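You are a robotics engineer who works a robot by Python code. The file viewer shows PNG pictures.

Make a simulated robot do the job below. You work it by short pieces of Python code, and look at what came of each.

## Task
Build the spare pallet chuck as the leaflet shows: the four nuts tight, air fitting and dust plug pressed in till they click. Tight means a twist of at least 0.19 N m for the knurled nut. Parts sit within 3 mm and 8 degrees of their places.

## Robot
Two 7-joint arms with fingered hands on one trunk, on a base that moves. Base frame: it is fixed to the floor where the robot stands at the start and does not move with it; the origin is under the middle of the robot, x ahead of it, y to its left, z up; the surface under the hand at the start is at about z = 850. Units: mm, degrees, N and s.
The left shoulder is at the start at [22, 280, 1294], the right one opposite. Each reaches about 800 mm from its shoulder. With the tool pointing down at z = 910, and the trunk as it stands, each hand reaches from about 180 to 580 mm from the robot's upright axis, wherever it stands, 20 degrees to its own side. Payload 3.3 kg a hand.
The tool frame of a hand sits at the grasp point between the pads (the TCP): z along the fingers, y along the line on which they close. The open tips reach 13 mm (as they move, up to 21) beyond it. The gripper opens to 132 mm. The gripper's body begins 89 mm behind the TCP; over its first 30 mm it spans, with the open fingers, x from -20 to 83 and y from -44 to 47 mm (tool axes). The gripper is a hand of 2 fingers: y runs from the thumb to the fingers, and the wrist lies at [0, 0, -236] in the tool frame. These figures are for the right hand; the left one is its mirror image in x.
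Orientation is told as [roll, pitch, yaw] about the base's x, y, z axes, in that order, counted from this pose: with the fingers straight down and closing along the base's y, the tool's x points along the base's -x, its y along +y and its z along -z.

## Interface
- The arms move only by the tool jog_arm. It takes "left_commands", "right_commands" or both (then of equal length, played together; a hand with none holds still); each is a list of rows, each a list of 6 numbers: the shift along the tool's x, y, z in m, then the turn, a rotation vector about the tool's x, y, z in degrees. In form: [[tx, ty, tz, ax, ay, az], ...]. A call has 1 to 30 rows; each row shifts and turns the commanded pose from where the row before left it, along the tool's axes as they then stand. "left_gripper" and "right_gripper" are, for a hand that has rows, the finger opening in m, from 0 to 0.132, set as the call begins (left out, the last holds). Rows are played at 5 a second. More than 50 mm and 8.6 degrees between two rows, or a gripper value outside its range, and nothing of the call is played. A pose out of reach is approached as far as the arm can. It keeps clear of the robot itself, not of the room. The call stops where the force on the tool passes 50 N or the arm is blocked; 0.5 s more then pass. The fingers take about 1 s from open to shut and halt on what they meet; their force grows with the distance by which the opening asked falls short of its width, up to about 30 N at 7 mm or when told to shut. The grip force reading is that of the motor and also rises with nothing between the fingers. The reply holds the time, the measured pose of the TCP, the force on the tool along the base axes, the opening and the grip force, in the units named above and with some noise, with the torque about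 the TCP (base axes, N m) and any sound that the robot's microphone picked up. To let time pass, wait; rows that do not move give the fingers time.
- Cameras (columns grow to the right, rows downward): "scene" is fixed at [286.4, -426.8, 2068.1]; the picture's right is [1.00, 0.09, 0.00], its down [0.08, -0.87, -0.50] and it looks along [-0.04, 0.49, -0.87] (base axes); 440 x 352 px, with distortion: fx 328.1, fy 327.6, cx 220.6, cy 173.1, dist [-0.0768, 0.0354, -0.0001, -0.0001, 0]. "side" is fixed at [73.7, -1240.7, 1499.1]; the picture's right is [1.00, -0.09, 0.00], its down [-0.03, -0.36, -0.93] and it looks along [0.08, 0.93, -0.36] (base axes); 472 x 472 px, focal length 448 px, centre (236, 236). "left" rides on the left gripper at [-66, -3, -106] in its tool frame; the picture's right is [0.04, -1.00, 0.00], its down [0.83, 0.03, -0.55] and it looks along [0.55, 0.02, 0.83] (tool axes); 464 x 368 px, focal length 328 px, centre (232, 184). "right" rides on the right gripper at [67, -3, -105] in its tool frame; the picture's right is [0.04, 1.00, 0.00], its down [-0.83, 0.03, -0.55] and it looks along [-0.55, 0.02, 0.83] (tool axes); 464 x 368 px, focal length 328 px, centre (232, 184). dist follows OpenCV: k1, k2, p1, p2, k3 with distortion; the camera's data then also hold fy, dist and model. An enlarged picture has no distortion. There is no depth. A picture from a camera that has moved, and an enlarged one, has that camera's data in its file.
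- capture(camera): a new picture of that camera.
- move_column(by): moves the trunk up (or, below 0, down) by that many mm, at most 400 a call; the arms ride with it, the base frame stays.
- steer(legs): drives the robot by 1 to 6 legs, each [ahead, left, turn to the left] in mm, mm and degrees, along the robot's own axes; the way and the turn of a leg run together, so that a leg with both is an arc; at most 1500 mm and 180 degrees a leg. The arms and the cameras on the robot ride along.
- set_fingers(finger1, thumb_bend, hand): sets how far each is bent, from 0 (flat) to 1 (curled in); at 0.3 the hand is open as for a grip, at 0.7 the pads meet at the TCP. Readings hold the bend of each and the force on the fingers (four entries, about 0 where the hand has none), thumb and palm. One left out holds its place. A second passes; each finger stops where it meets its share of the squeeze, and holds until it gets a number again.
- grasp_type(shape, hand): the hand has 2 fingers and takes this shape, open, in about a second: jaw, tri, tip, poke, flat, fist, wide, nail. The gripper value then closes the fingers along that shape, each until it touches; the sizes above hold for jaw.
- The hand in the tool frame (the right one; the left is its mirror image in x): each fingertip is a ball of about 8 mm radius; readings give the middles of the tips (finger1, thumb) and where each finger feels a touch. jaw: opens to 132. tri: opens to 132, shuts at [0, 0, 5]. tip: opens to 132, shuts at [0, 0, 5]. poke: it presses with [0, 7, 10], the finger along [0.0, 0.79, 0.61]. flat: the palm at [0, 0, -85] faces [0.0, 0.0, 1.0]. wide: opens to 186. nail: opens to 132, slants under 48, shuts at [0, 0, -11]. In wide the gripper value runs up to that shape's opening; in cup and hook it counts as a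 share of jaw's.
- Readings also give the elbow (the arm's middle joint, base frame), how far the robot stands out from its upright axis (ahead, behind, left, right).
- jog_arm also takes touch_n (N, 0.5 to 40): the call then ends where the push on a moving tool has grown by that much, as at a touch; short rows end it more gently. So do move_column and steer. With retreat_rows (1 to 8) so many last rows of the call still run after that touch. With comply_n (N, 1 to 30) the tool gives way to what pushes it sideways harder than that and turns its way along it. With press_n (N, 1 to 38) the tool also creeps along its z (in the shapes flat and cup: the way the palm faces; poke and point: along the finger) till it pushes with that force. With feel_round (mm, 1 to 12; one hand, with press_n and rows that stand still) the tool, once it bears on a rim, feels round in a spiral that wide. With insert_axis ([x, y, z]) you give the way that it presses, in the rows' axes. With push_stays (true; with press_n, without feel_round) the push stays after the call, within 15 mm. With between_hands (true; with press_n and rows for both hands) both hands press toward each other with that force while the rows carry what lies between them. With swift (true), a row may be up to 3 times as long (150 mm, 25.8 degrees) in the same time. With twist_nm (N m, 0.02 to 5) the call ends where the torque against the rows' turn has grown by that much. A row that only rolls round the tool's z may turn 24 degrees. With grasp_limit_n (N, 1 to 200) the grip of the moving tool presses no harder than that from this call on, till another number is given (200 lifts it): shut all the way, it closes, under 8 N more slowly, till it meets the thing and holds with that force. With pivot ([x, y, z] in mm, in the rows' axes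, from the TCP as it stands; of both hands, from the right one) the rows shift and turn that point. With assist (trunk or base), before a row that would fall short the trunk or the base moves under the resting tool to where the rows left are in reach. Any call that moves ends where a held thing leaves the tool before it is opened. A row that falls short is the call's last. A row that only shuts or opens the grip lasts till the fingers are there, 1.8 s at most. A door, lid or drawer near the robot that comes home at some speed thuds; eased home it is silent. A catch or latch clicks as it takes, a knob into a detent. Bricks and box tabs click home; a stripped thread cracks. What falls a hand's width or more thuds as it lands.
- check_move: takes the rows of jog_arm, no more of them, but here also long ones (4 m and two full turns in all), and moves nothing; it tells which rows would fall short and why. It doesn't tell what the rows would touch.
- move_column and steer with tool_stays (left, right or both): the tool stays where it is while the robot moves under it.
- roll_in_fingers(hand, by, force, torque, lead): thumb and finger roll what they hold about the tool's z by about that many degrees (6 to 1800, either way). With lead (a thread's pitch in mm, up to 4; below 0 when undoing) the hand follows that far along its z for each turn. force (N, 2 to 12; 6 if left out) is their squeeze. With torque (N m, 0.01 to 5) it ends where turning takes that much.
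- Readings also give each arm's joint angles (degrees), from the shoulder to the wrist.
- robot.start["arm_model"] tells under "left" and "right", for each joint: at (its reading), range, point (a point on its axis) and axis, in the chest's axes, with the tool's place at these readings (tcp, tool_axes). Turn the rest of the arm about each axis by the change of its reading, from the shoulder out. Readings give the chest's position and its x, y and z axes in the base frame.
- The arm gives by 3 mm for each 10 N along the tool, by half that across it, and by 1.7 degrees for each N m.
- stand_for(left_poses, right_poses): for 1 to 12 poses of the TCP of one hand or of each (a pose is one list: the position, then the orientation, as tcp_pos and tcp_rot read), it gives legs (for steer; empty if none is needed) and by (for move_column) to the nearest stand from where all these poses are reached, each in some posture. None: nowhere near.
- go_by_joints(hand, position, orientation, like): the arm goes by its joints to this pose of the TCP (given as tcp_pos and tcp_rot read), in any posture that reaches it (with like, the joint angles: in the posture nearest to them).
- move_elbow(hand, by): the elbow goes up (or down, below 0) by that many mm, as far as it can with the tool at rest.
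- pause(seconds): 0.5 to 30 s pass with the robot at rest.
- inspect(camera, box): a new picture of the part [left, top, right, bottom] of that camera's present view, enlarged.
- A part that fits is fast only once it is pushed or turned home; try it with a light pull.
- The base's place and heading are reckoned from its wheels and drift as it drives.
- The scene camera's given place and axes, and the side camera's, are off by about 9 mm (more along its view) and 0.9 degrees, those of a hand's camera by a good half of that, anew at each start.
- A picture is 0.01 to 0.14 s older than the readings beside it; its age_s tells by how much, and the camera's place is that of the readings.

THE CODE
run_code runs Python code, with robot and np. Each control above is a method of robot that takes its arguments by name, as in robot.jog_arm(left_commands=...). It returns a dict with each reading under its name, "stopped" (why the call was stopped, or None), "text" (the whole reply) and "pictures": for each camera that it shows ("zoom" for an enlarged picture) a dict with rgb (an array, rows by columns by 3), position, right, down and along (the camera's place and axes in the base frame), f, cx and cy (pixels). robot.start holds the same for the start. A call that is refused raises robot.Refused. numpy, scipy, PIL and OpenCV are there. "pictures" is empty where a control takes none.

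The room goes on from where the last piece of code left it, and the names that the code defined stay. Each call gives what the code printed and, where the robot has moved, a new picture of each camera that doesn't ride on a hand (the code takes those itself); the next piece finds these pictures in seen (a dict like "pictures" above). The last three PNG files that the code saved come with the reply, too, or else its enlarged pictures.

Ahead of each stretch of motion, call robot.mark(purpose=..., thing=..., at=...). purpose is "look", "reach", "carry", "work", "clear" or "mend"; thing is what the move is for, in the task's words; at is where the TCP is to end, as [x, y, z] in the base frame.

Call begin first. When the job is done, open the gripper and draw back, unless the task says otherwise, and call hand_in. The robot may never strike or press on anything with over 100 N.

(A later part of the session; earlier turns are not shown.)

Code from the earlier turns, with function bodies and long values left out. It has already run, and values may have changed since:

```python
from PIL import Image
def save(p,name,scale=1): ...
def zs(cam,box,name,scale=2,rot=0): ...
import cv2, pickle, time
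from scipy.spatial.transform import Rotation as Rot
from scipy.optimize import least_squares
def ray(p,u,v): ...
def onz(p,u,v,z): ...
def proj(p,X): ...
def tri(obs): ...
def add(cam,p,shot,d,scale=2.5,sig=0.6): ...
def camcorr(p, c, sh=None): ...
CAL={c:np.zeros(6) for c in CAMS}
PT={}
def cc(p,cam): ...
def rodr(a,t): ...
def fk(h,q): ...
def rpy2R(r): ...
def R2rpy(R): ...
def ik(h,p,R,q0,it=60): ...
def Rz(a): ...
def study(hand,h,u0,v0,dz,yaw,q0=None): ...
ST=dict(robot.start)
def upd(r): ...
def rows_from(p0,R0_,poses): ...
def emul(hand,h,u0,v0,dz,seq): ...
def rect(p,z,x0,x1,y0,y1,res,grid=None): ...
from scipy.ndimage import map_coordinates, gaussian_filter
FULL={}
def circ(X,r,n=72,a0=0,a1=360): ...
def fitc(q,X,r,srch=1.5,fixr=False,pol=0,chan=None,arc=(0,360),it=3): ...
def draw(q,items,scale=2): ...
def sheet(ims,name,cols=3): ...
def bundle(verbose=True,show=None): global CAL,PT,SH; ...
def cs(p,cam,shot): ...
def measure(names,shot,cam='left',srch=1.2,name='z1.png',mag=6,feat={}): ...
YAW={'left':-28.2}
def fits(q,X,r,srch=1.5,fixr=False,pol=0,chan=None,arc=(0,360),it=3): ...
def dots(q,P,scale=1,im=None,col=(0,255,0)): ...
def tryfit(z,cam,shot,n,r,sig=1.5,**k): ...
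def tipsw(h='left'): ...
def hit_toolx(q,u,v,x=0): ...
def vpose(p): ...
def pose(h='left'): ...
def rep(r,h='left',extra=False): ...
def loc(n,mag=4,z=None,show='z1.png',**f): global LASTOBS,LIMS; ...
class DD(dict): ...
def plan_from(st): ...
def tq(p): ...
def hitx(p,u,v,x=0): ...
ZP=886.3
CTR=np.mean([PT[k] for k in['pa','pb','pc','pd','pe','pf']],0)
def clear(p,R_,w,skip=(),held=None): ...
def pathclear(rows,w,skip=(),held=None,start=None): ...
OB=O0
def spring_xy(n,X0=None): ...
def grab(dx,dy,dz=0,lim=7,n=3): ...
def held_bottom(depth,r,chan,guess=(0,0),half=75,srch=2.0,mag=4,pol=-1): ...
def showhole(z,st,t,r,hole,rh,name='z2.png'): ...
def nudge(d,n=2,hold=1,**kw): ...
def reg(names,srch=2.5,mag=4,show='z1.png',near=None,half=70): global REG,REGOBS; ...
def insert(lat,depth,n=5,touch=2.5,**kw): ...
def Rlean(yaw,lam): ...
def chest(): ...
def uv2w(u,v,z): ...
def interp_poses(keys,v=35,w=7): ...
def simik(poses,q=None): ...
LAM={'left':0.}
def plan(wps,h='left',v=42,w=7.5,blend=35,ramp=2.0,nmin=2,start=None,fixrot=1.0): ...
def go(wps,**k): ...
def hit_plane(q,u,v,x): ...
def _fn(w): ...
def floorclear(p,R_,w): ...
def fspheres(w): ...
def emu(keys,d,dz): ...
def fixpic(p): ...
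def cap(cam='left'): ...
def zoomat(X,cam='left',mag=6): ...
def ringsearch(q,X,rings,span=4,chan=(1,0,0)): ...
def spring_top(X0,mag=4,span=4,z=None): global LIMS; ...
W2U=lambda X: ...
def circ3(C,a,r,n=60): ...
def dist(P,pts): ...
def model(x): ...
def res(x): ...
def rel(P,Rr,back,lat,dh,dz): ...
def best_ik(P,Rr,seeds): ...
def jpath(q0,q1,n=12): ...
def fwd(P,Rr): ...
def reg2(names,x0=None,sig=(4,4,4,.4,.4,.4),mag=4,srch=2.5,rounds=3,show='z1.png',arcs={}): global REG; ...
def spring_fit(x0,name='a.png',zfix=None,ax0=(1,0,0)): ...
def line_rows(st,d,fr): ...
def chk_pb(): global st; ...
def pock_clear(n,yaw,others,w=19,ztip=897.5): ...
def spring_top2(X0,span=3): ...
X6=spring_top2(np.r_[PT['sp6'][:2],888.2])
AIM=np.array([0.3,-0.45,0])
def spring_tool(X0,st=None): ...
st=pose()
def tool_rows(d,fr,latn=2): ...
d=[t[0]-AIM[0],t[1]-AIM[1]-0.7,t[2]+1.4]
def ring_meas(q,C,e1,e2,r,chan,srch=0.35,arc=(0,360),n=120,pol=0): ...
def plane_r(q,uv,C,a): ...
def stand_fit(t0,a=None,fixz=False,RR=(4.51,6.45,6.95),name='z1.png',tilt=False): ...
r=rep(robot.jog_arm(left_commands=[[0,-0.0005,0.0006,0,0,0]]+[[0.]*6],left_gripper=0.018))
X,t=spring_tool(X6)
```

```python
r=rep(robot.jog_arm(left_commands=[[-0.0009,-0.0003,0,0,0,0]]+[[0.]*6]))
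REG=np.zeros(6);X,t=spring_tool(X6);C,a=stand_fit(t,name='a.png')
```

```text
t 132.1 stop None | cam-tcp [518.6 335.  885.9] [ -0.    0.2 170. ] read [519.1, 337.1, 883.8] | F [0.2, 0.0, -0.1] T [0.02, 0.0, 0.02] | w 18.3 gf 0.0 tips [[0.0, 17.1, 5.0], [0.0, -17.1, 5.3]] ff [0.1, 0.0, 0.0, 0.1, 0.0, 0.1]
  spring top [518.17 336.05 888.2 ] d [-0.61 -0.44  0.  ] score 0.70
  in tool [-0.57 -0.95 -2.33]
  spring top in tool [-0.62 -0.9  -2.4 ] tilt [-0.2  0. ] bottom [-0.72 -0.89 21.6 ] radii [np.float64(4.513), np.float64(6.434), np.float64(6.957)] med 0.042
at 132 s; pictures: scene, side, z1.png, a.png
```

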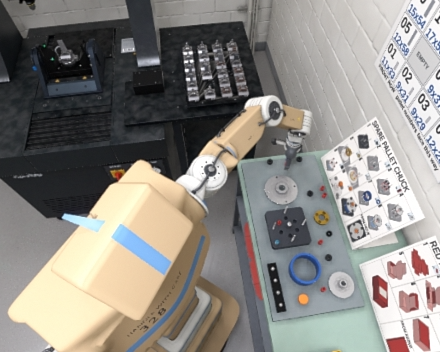

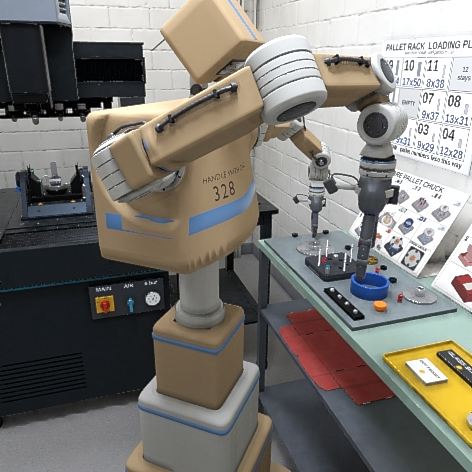

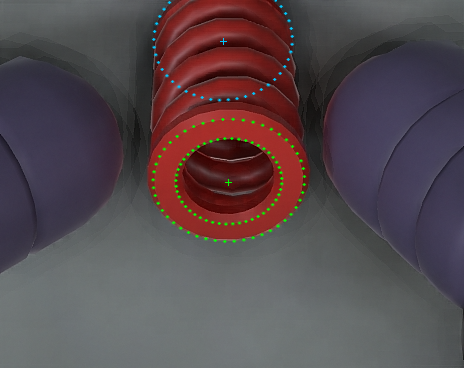

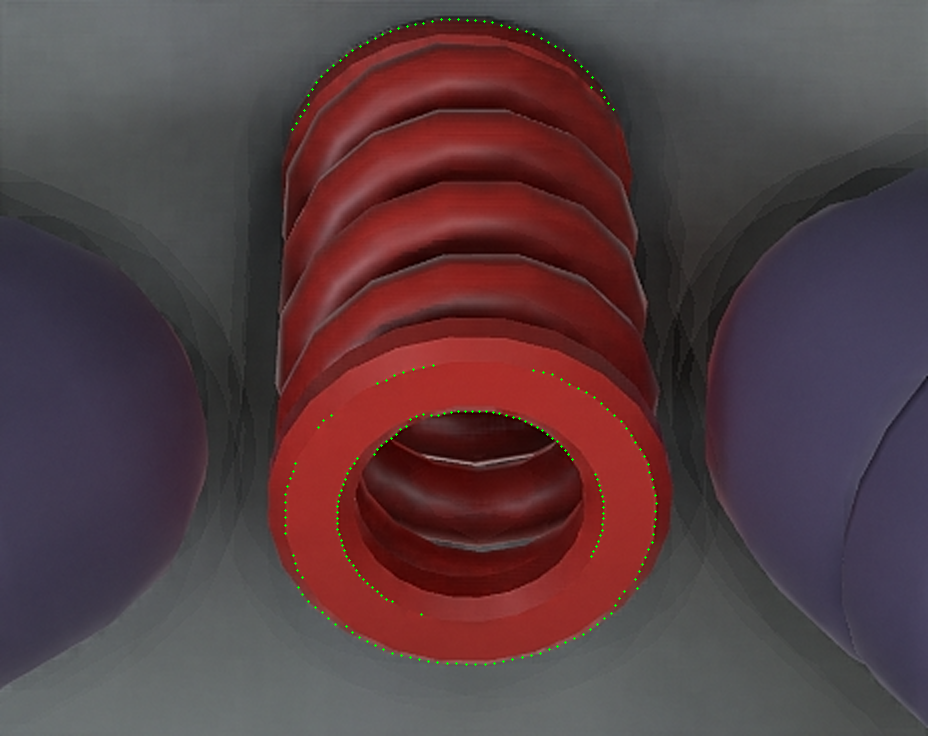

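```python
p,R_=pose();ims=[]
for y0,arc in((17.1,(-100,60)),(-17.1,(120,280))):
    X0=np.array([0,y0,5.]);z=zoomat(p+R_@X0,'left',6);q=tq(z)
    X,r_,e,P=fits(q,X0,8,srch=1.0,arc=arc,it=4,chan=(0.5,-1,0.5));o=q['position']
    Xz=o+(X-o)*(5.0-o[2])/(X[2]-o[2]);print(X.round(2),round(r_,2),round(e,3),'at z=5',Xz.round(2),'r',round(r_*(5.0-o[2])/(X[2]-o[2]),2))
    ims.append(dots(q,P[::3]))
sheet(ims,'a.png',2);print(tq(FULL['left'])['position'],CAL['left'])
```

```text
[ 0.4  16.65  4.81] 8.02 0.039 at z=5 [ 0.53 16.68  5.  ] r 8.04
[  0.52 -18.52   4.41] 8.97 0.06 at z=5 [  0.93 -18.62   5.  ] r 9.02
[-66.91671876  -0.91149095 -93.51711943] [-2.14151325 -5.92659905  7.44423346 -0.27718979  0.29369474  0.19932766]
at 132 s; pictures: a.png
```

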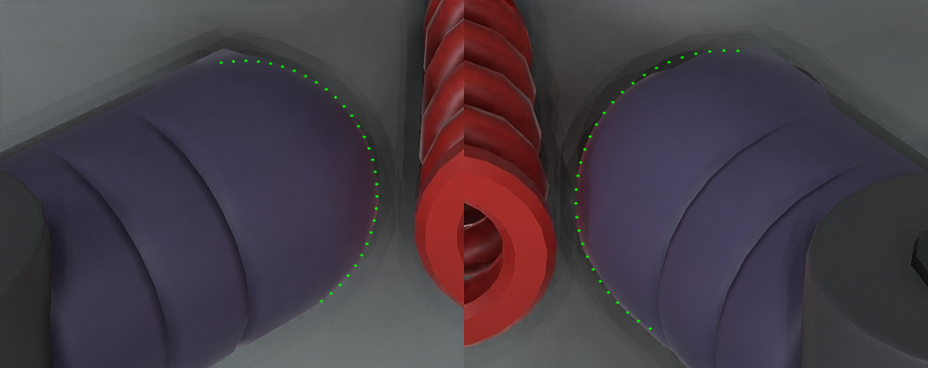

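```python
AIM=np.array([0.55,-0.5,0])
r=rep(robot.jog_arm(left_commands=[[-0.0011,0,-0.0003,0,0,0]]+[[0.]*6]))
REG=np.zeros(6);X,t=spring_tool(X6);C,a=stand_fit(t,name='a.png')
```

```text
t 132.8 stop None | cam-tcp [515.6 335.6 886.6] [  0.1   0.2 170. ] read [517.0, 336.4, 884.1] | F [1.0, 0.6, 0.2] T [0.02, 0.01, -0.03] | w 18.3 gf 0.1 tips [[0.0, 17.1, 5.0], [0.0, -17.1, 5.3]] ff [0.1, 0.1, 0.0, 0.0, 0.1, 0.1]
  spring top [517.72 336.18 888.2 ] d [-1.06 -0.31  0.  ] score 0.70
  in tool [ 1.97 -0.93 -1.62]
  spring top in tool [ 1.15 -0.9  -2.7 ] tilt [-0.2 -0.1] bottom [ 1.06 -0.92 21.3 ] radii [np.float64(4.517), np.float64(6.426), np.float64(6.956)] med 0.040
at 133 s; pictures: scene, side, z1.png, a.png
```

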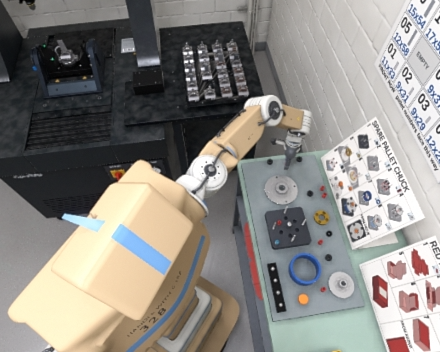

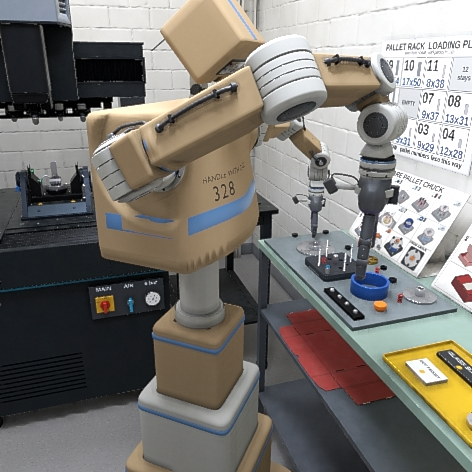

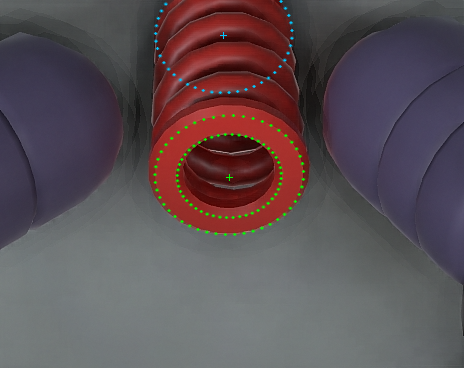

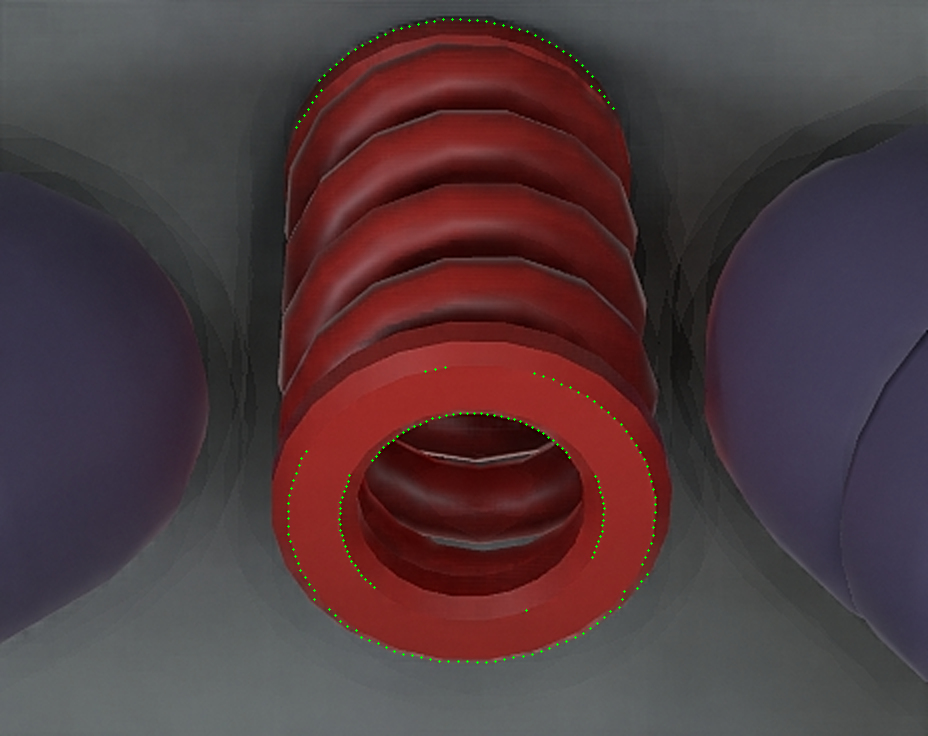

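```python
r=rep(robot.jog_arm(left_commands=[[0.]*6]*2,left_gripper=0,grasp_limit_n=2.5))
C,a=stand_fit(C,name='a.png',tilt=True)
```

```text
t 133.9 stop None | cam-tcp [515.7 335.5 886.6] [  0.1   0.2 170. ] read [517.0, 336.3, 884.1] | F [0.3, -0.2, 0.2] T [0.03, 0.02, 0.0] | w 10.0 gf 2.4 tips [[0.1, 13.9, 5.5], [0.2, -13.0, 4.0]] ff [2.6, 0.0, 0.1, 0.0, 2.6, 0.0]
   >> left_mean force: [0.03, 0.13, 0.03]
   >> left_touch: [[0.4, 8.4, 5.2], [0.3, -5.8, 4.9]]
  spring top in tool [ 2.26 -0.95 -1.19] tilt [-0.4  1. ] bottom [ 2.11 -0.52 22.8 ] radii [np.float64(4.529), np.float64(6.431), np.float64(6.941)] med 0.079
at 134 s; pictures: scene, side, a.png
```

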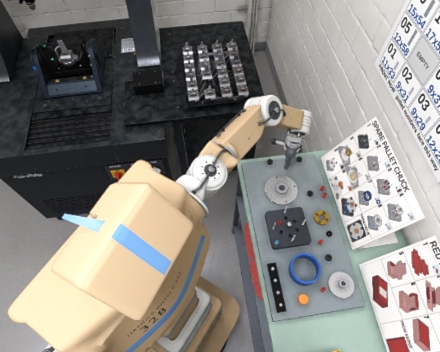

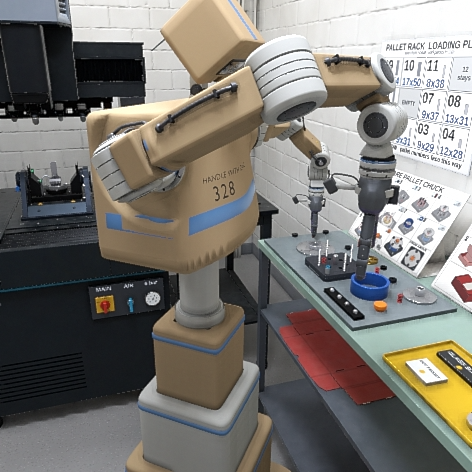

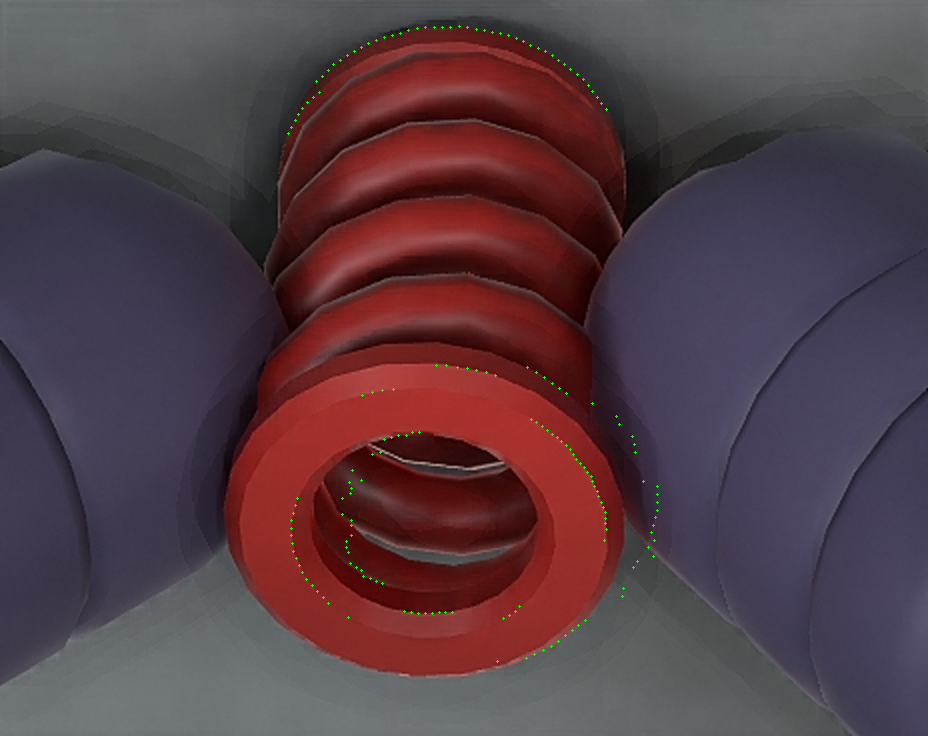

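```python
def held_fit(C0,name='a.png',span=2.5,a=None,fixz=False):
    p,R_=pose();z=zoomat(p+R_@np.array(C0),'left',4);q=tq(z)
    X,s=ringsearch(q,C0,[(4.51,0),(6.45,0)],span)
    return stand_fit(X,name=name,tilt=True,a=(0,0,1) if a is None else a,fixz=fixz)
C,a=held_fit([1.2,0,-2.5])
```

```text
spring top in tool [ 1.67  0.8  -3.03] tilt [-1.5 -3.7] bottom [ 1.04 -0.76 20.91] radii [np.float64(4.542), np.float64(6.439), np.float64(6.947)] med 0.035
at 134 s; pictures: a.png
```

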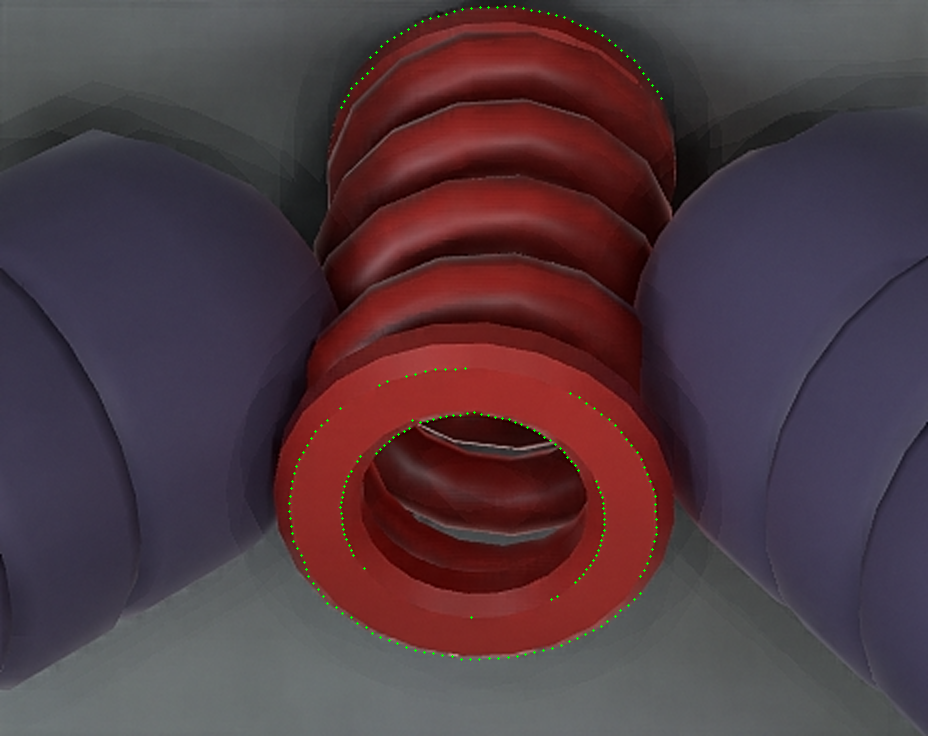

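```python
E=np.r_[PT['pa'][:2],ZP+21+2]
robot.mark(purpose='carry',thing='spring',at=[float(x) for x in E])
r=rep(robot.jog_arm(left_commands=[[0,0,-d/1000,0,0,0] for d in (2,5,8)]))
assert r['stopped'] is None
C,a=held_fit(C,a=a)
```

```text
t 135.0 stop None | cam-tcp [517.8 335.5 903.7] [  0.    0.4 169.9] read [517.9, 336.9, 899.0] | F [0.0, 0.3, 0.0] T [-0.02, 0.01, 0.0] | w 9.6 gf 2.8 tips [[0.2, 12.6, 5.7], [0.2, -12.9, 5.4]] ff [2.5, 0.0, 0.0, 0.1, 2.6, 0.1]
   >> left_touch: [[0.6, 7.3, 4.9], [0.1, -6.5, 5.3]]
  spring top in tool [ 1.59  0.58 -2.95] tilt [-1.4 -3.5] bottom [ 1.01 -0.9  21.  ] radii [np.float64(4.533), np.float64(6.44), np.float64(6.95)] med 0.034
at 135 s; pictures: scene, side, a.png
```

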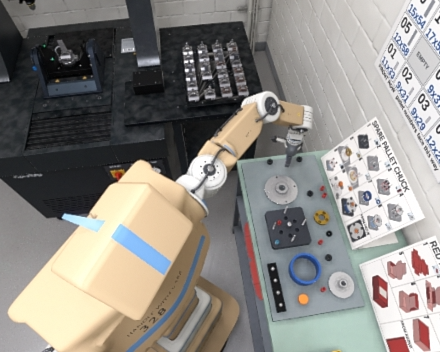

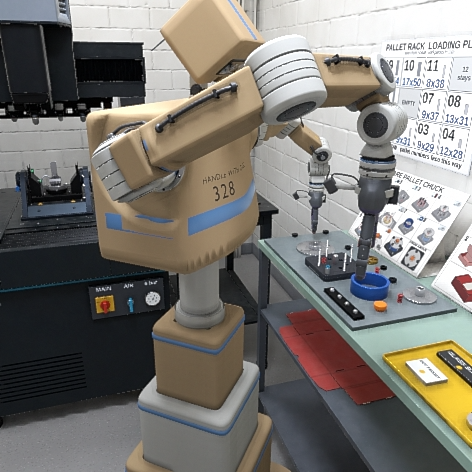

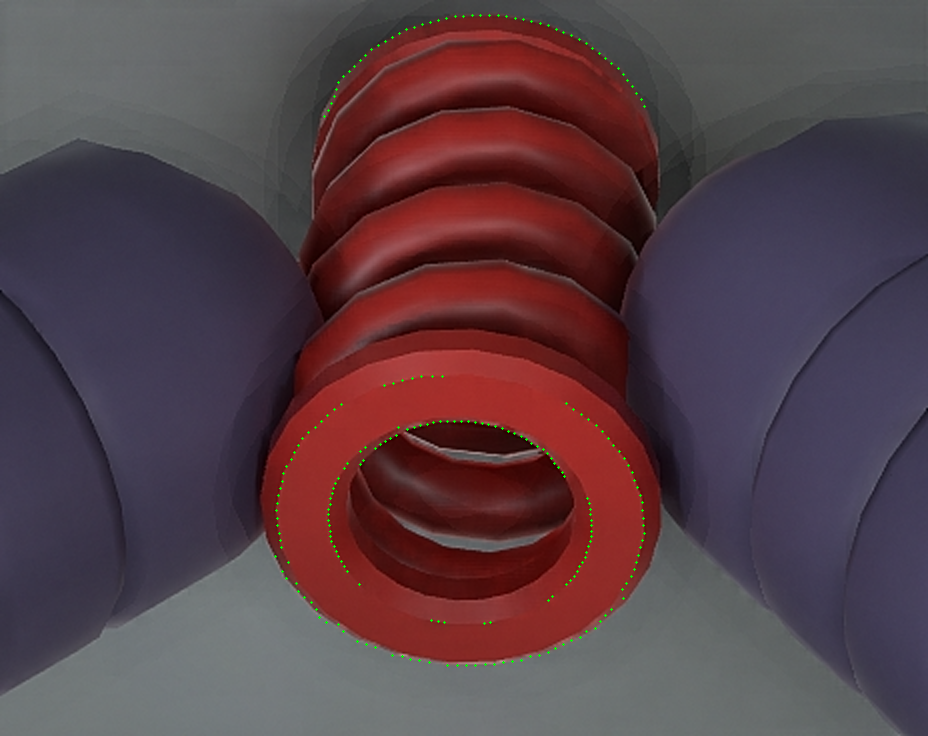

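```python
def plan2(wps,Rend=None,start=None,**k):
    p0,R0=pose() if start is None else start
    rows=plan(wps,start=(p0,R0),**k)
    if Rend is None: return rows
    P,Rr=p0,R0;poses=[]
    for r_ in rows:
        P=P+Rr@np.array(r_[:3])*1000;Rr=Rr@Rot.from_rotvec(np.radians(r_[3:])).as_matrix();poses.append((P,Rr))
    rv=Rot.from_matrix(Rr.T@Rend).as_rotvec();n=len(poses)
    return rows_from(p0,R0,[(P,Rr@Rot.from_rotvec(rv*min(1,(i+1)/max(1,n*0.75))).as_matrix()) for i,(P,Rr) in enumerate(poses)])
def Rheld(yaw,a,share=1.):
    a=np.array(a)/np.linalg.norm(a);ax=np.cross(a,[0,0,1.]);ang=np.arcsin(np.linalg.norm(ax))
    return Rlean(yaw,0)@Rot.from_rotvec(ax/max(np.linalg.norm(ax),1e-9)*ang*share).as_matrix()
def go2(wps,Rend=None,start=None,grip=None,hold=1,w=None,skip=(),held=None,minc=2,pk={},pre=[],**kw):
    st_=start or pose()
    if pre:
        P,Rr=st_
        for r_ in pre: P=P+Rr@np.array(r_[:3])*1000
        rows=list(pre)+plan2(wps,Rend,(P,Rr),**pk)
    else: rows=plan2(wps,Rend,st_,**pk)
    rows=rows+[[0.]*6]*hold;assert len(rows)<=30,len(rows)
    c_=robot.check_move(left_commands=rows)
    if 'every row is in reach' not in c_['text']: print(c_['text']);raise RuntimeError('reach')
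    pc=pathclear(rows,w or grip or max(ST['left_gripper_width'],10),skip,held,st_)
    if pc[0]<minc: raise RuntimeError('clearance %s'%(pc,))
    if grip is not None: kw['left_gripper']=grip/1000
    r=rep(robot.jog_arm(left_commands=rows,**kw));YAW['left']=wps[-1][1];LAM['left']=wps[-1][2] if len(wps[-1])>2 else 0.
    print('   rows',len(rows),'clear',pc,'err',(pose()[0]-wps[-1][0]).round(1),'q',r['left_joint angles'])
    if r['stopped']: raise RuntimeError('stopped: '+str(r['stopped']))
    return r
OB.pop('sp6',None)
BOT=C+24*a
def pock_pose(n,yaw,h,share=1.):
    Rr=Rheld(yaw,a,share);return np.r_[PT[n][:2],ZP+h]-Rr@BOT,Rr
for y in (160,164,168,172,176,208,212):
    print(y,[ (sh,min((clear(*pock_pose('pa',y,h,sh),w,skip=('plate',)) for h,w in ((-5,18),(-5,10),(5,18),(15,18),(30,18))),key=lambda x:x[0])) for sh in (0,.5,1)],clear(*pock_pose('pa',y,22),10,skip=('plate',)))
```

```text
160 [(0, (0.7, 'post')), (0.5, (0.7, 'post')), (1, (0.7, 'post'))] (11.7, 'post')
164 [(0, (2.4, 'post')), (0.5, (2.6, 'post')), (1, (2.7, 'post'))] (12.4, 'post')
168 [(0, (3.9, 'in_pb')), (0.5, (3.0, 'in_pb')), (1, (2.1, 'in_pb'))] (13.1, 'post')
172 [(0, (3.1, 'in_pb')), (0.5, (2.1, 'in_pb')), (1, (1.2, 'in_pb'))] (13.8, 'post')
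176 [(0, (2.4, 'in_pb')), (0.5, (1.4, 'in_pb')), (1, (0.5, 'in_pb'))] (14.6, 'post')
208 [(0, (3.3, 'in_pb')), (0.5, (2.6, 'in_pb')), (1, (2.0, 'in_pb'))] (5.7, 'sN')
212 [(0, (1.8, 'sR')), (0.5, (3.3, 'sR')), (1, (3.0, 'in_pb'))] (3.9, 'sN')
at 135 s; pictures: none, as the robot has not moved
```

```python
E,Rr=pock_pose('pa',167,20,0.6);p,_=pose()
r=go2([(np.r_[p[:2]+[-3,-25],975],170),(np.r_[E[:2],982],167),(E,167)],Rr,held=(7,22),pk=dict(blend=30,v=38),minc=4)
def pock_chk(n,feats=None,arc=75,show=True):
    global st,C,a,BOT
    C,a=held_fit(C,'z2.png',span=1.5,a=a);BOT=C+24*a;y=YAW['left']
    feats=feats or [k for k in ['pa','pb','pc','pd','pe','pf'] if 'in_'+k not in OB]+['cg1','cg2','cg3','cg4','cv1','cv4','cv2']
    st=reg2(feats,sig=(2,2,1,.12,.12,.15),arcs={n:(y-arc,y+arc)},show='z1.png' if show else None)
    e=st[0]+st[1]@BOT-PT[n];print('  foot-hole world',e.round(2),'tool',(st[1].T@e).round(2),'axis',(st[1]@a).round(3))
    z=zoomat(PT[n],'left',4);showhole(z,st,BOT,7,PT[n],7.7,'a.png');return e
e=pock_chk('pa')
```

```text
t 138.7 stop None | cam-tcp [488.4  19.7 924.7] [  2.1   0.6 167.6] read [489.2, 21.5, 921.3] | F [0.9, -0.4, -1.3] T [0.0, 0.0, 0.0] | w 9.3 gf 2.3 tips [[0.2, 12.6, 5.7], [0.2, -12.9, 5.4]] ff [2.7, 0.0, 0.0, 0.0, 2.6, 0.0]
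   >> left_touch: [[1.8, 6.5, 4.6], [-0.5, -6.6, 5.0]]
   rows 14 clear (11.6, 'sL', 8) err [ 1.  -0.8 -2.6] q [72.1, 80.0, -97.4, 120.0, -67.1, -14.5, 51.7]
  spring top in tool [ 2.16  0.51 -2.67] tilt [-1.8 -3.2] bottom [ 1.4  -0.81 21.28] radii [np.float64(4.534), np.float64(6.44), np.float64(6.947)] med 0.036
  reg ['pa', 'pc', 'cg1'] [-0.25 -1.05 -0.37 -0.   -0.01  0.  ] rms 0.20
  foot-hole world [ 1.04 -2.   16.79] tool [  1.63   2.36 -16.7 ] axis [-0.016  0.022 -1.   ]
at 139 s; pictures: scene, side, z2.png, z1.png, a.png
```

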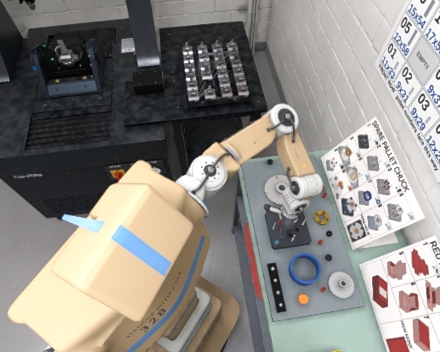

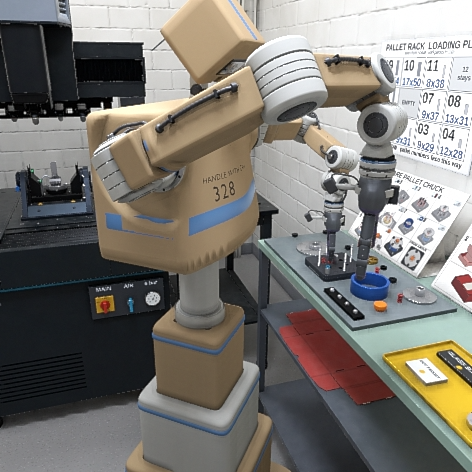

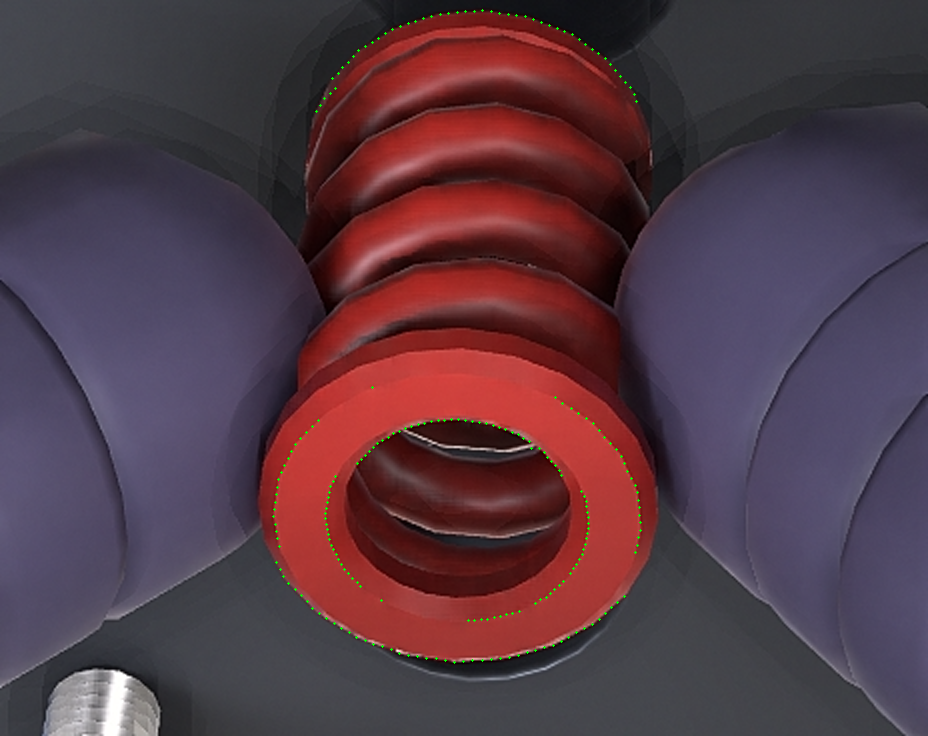

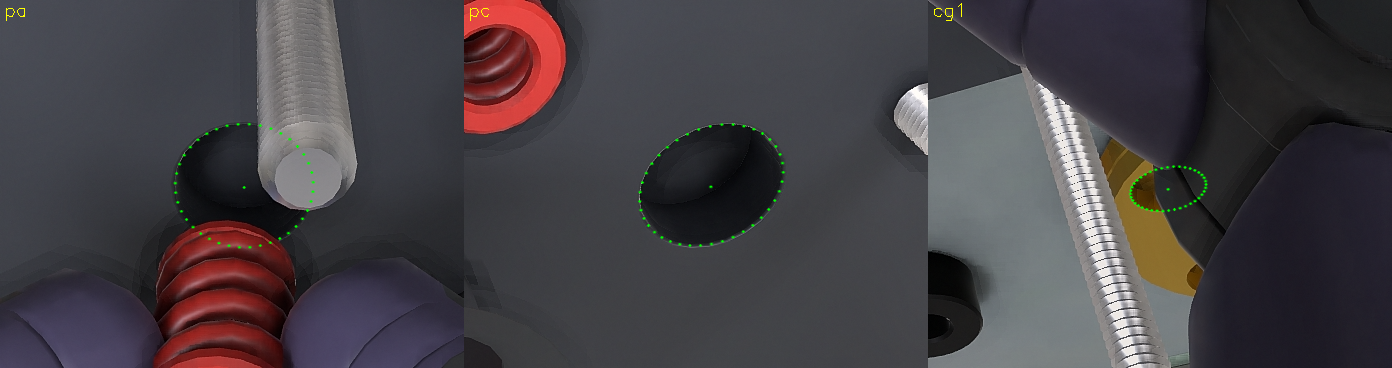

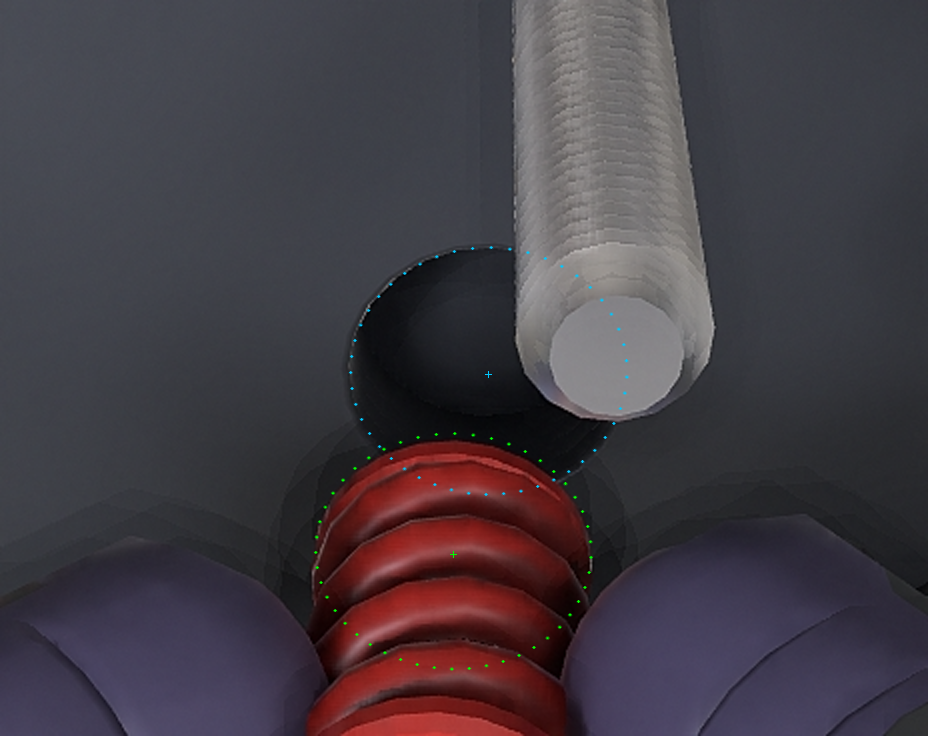

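```python
r=rep(robot.jog_arm(left_commands=line_rows(st,[-0.9,1.7,-15.0],[3,6,5,2])+[[0.]*6]))
e=pock_chk('pa',['pa','pc','pf','pe','pd'])
```

```text
t 139.8 stop None | cam-tcp [487.1  20.7 909.2] [  2.1   0.6 167.7] read [488.2, 23.2, 907.1] | F [-0.2, -0.3, -0.1] T [0.01, -0.02, 0.02] | w 9.2 gf 2.9 tips [[0.2, 12.6, 5.7], [0.2, -12.9, 5.4]] ff [2.8, 0.1, 0.0, 0.0, 2.9, 0.0]
   >> left_touch: [[1.4, 6.9, 5.2], [0.5, -6.5, 4.4]]
  spring top in tool [ 2.18  0.29 -2.67] tilt [-1.8 -3. ] bottom [ 1.43 -0.96 21.29] radii [np.float64(4.531), np.float64(6.438), np.float64(6.939)] med 0.044
  reg ['pc', 'pf', 'pe'] [ 0.87 -0.67 -0.77  0.02  0.01 -0.03] rms 0.31
  foot-hole world [ 0.84 -0.39  0.81] tool [ 0.91  0.23 -0.8 ] axis [-0.017  0.02  -1.   ]
at 140 s; pictures: scene, side, z2.png, z1.png, a.png
```

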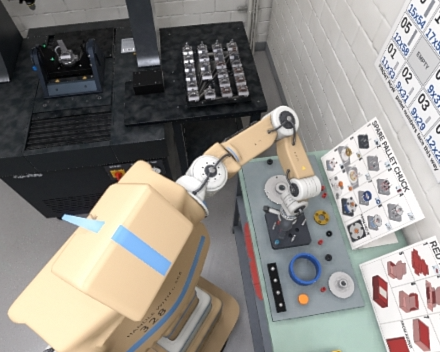

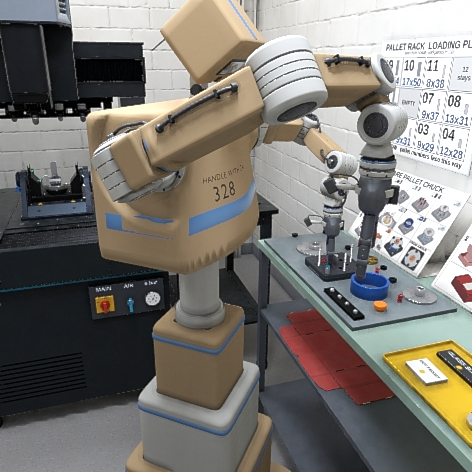

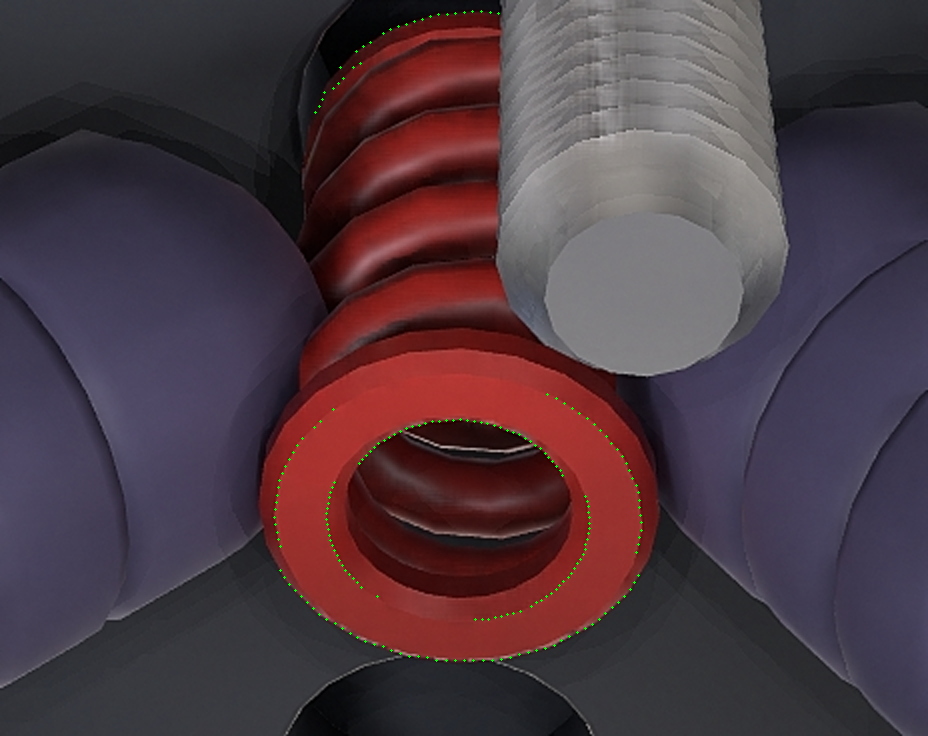

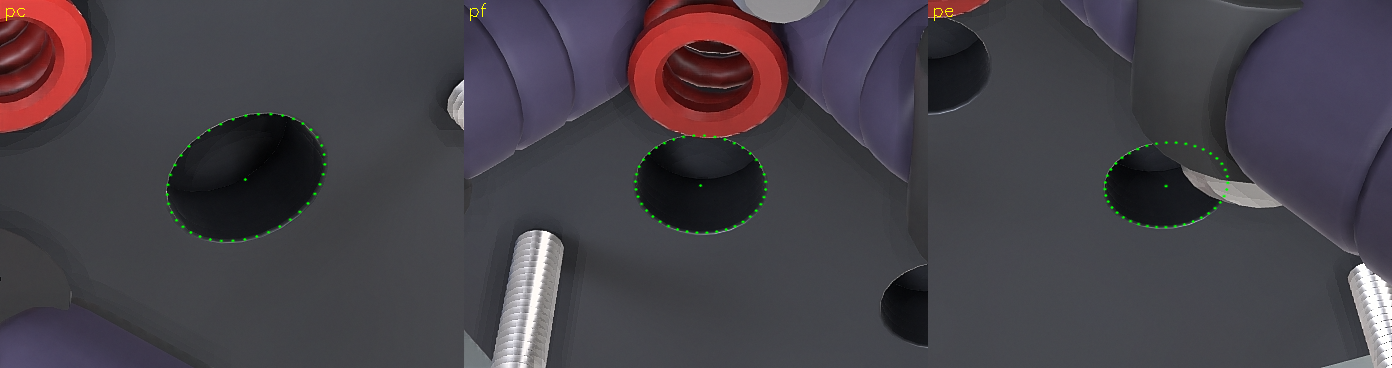

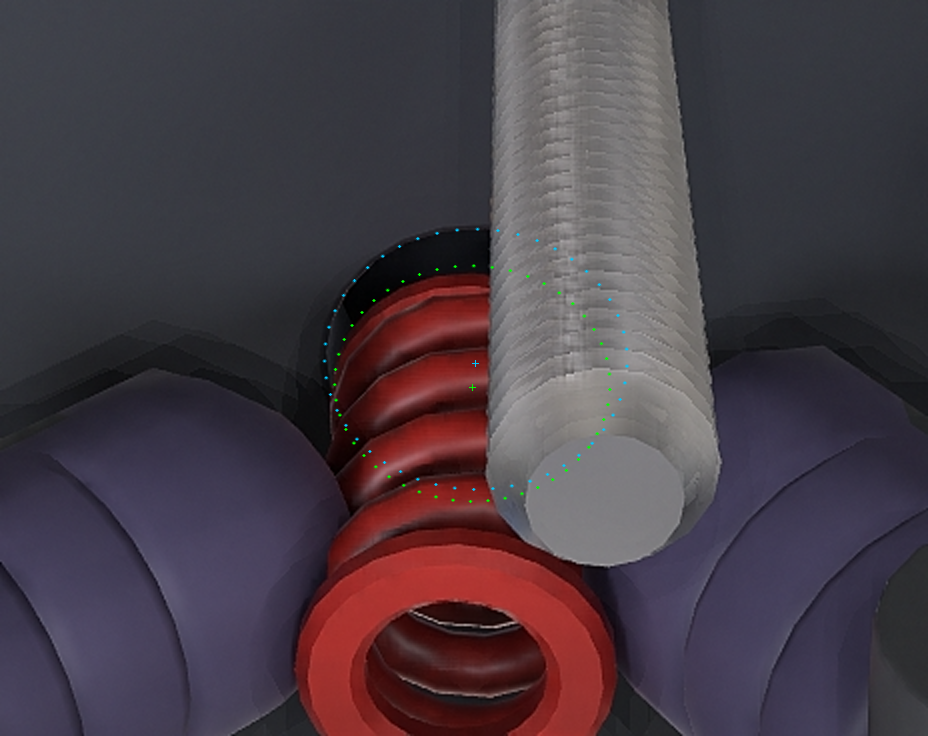

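```python
def ins(st,lat,depth,n=4,touch=2):
    rows=[[float(x) for x in np.r_[st[1].T@np.r_[lat[:2],0]/1000,0,0,0]]]+[[float(x) for x in np.r_[st[1].T@np.array([0,0,-depth/n])/1000,0,0,0]]]*n
    return rep(robot.jog_arm(left_commands=rows,touch_n=touch))
r=ins(st,-0.85*e,6.3,5)
e=pock_chk('pa',['pc','pf','pe','pd'],show=False)
```

```text
t 141.3 stop None | cam-tcp [485.4  21.3 902.3] [  2.1   0.6 167.7] read [485.8, 22.6, 900.5] | F [0.3, 1.5, 0.7] T [0.02, -0.02, -0.01] | w 9.1 gf 2.7 tips [[0.2, 12.6, 5.7], [0.2, -12.9, 5.4]] ff [2.8, 0.0, 0.0, 0.0, 3.0, 0.0]
   >> left_touch: [[0.6, 7.0, 4.9], [0.2, -6.4, 5.3]]
  spring top in tool [ 1.14  0.24 -3.94] tilt [-1.8 -2.1] bottom [ 0.4  -0.62 20.03] radii [np.float64(4.511), np.float64(6.448), np.float64(6.956)] med 0.049
  reg ['pc', 'pf', 'pe'] [ 0.79 -0.89  0.07  0.02 -0.   -0.08] rms 0.28
  foot-hole world [-1.93 -0.13 -3.93] tool [-1.9   0.4   3.92] axis [-0.019  0.004 -1.   ]
at 141 s; pictures: scene, side, z2.png, a.png
```

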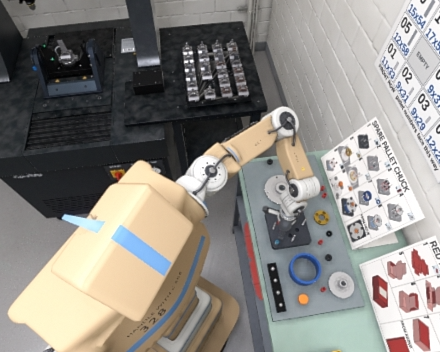

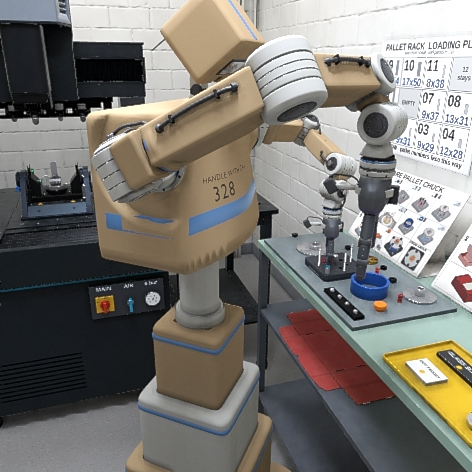

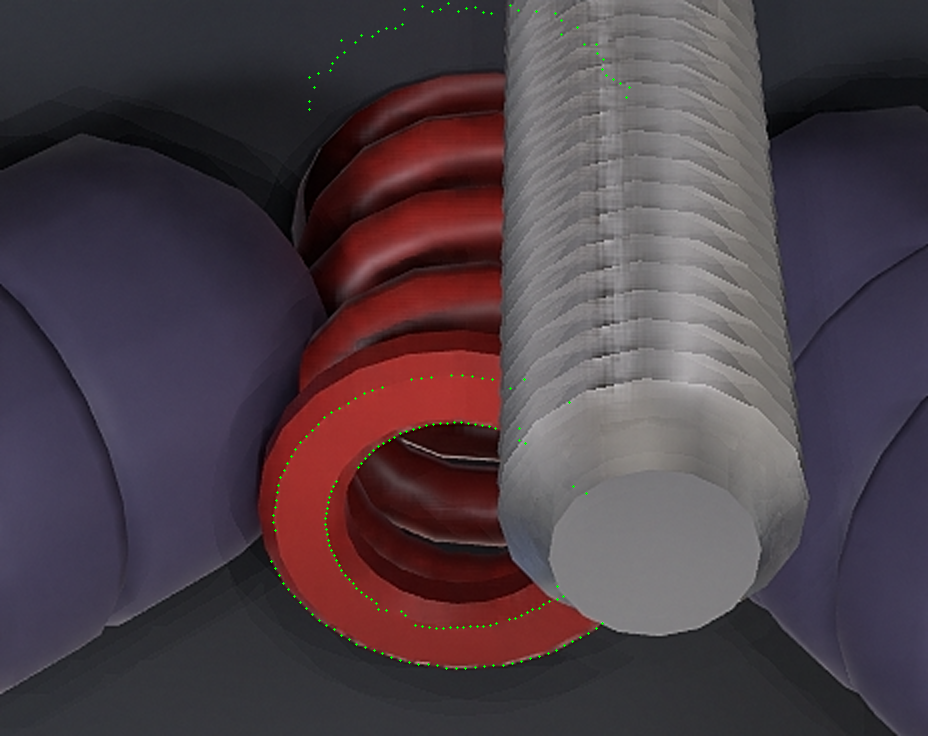

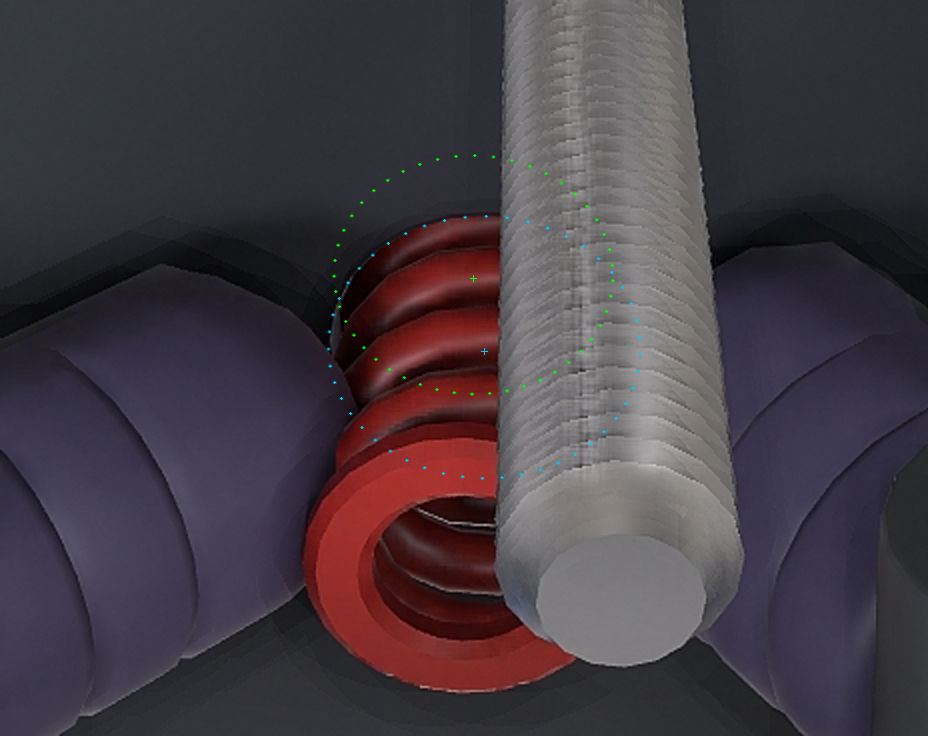

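```python
print(clear(st[0],st[1],20,skip=('plate',)))
robot.mark(purpose='clear',thing='spring',at=[float(st[0][0]),float(st[0][1]),975.])
r=rep(robot.jog_arm(left_commands=[[0.]*6]*2,left_gripper=0.020))
save(zoomat(PT['pa']+[0,0,10],'left',3),'z1.png',1)
OB['in_pa']=(PT['pa'][:2].copy(),7.4,900.3)
def up_rows(st,ds): return [[float(x) for x in np.r_[st[1].T@np.array([0,0,d])/1000,0,0,0]] for d in ds]
def to_spring(n,yaw,st,via=None,**kw):
    Rg=Rlean(yaw,0);E=np.r_[PT[n][:2],903]-Rg@AIM;y0=YAW['left']
    robot.mark(purpose='reach',thing='spring',at=[float(E[0]),float(E[1]),886.5])
    wps=[(np.r_[st[0][:2],978],y0)]+(via or [])+[(np.r_[E[:2],975 if np.linalg.norm(E[:2]-CTR[:2])<170 else 945],yaw),(E,yaw)]
    return go2(wps,start=st,pre=up_rows(st,[4,10]),w=20,skip=(n,)+tuple(k for k in OB if k.startswith('in_') and np.linalg.norm(OB[k][0]-st[0][:2])<8),pk=dict(blend=28,v=40,ramp=1.5),**kw)
r=to_spring('sp2',182,st)
REG=np.zeros(6);X,t=spring_tool(np.r_[PT['sp2'][:2],888.2]);C,a=stand_fit(t,name='a.png')
```

```text
(1.7, 'in_pb')
t 142.5 stop None | cam-tcp [485.3  21.4 902.5] [  2.1   0.6 167.7] read [485.7, 22.7, 900.7] | F [-0.5, -0.8, -0.1] T [0.05, 0.02, -0.02] | w 17.6 gf 0.1 tips [[0.6, 18.2, 5.9], [-0.7, -18.0, 5.0]] ff [0.0, 0.1, 0.0, 0.0, 0.0, 0.1]
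   >> left_mean force: [-0.06, -0.01, -0.17]
t 145.2 stop None | cam-tcp [638.4  -4.1 902.7] [  -0.2   -0.1 -178.3] read [639.5, -1.9, 901.4] | F [0.2, 0.7, -0.2] T [0.01, -0.01, 0.0] | w 17.6 gf 0.2 tips [[0.6, 18.2, 5.9], [-0.7, -18.0, 5.0]] ff [0.0, 0.0, 0.0, 0.0, 0.0, 0.0]
   rows 12 clear (2.0, 'in_pb', 0) err [ 0.4  1.6 -0.3] q [83.6, 55.1, -111.2, 73.3, -63.4, 3.5, 48.7]
  spring top [638.09  -4.22 888.2 ] d [-0.48  0.94  0.  ] score 0.66
  in tool [-0.31  0.19 14.53]
  spring top in tool [ 0.22  0.21 15.25] tilt [0.1 0.2] bottom [ 0.24  0.27 39.25] radii [np.float64(4.484), np.float64(6.445), np.float64(6.84)] med 0.076
at 145 s; pictures: scene, side, z1.png, a.png
```

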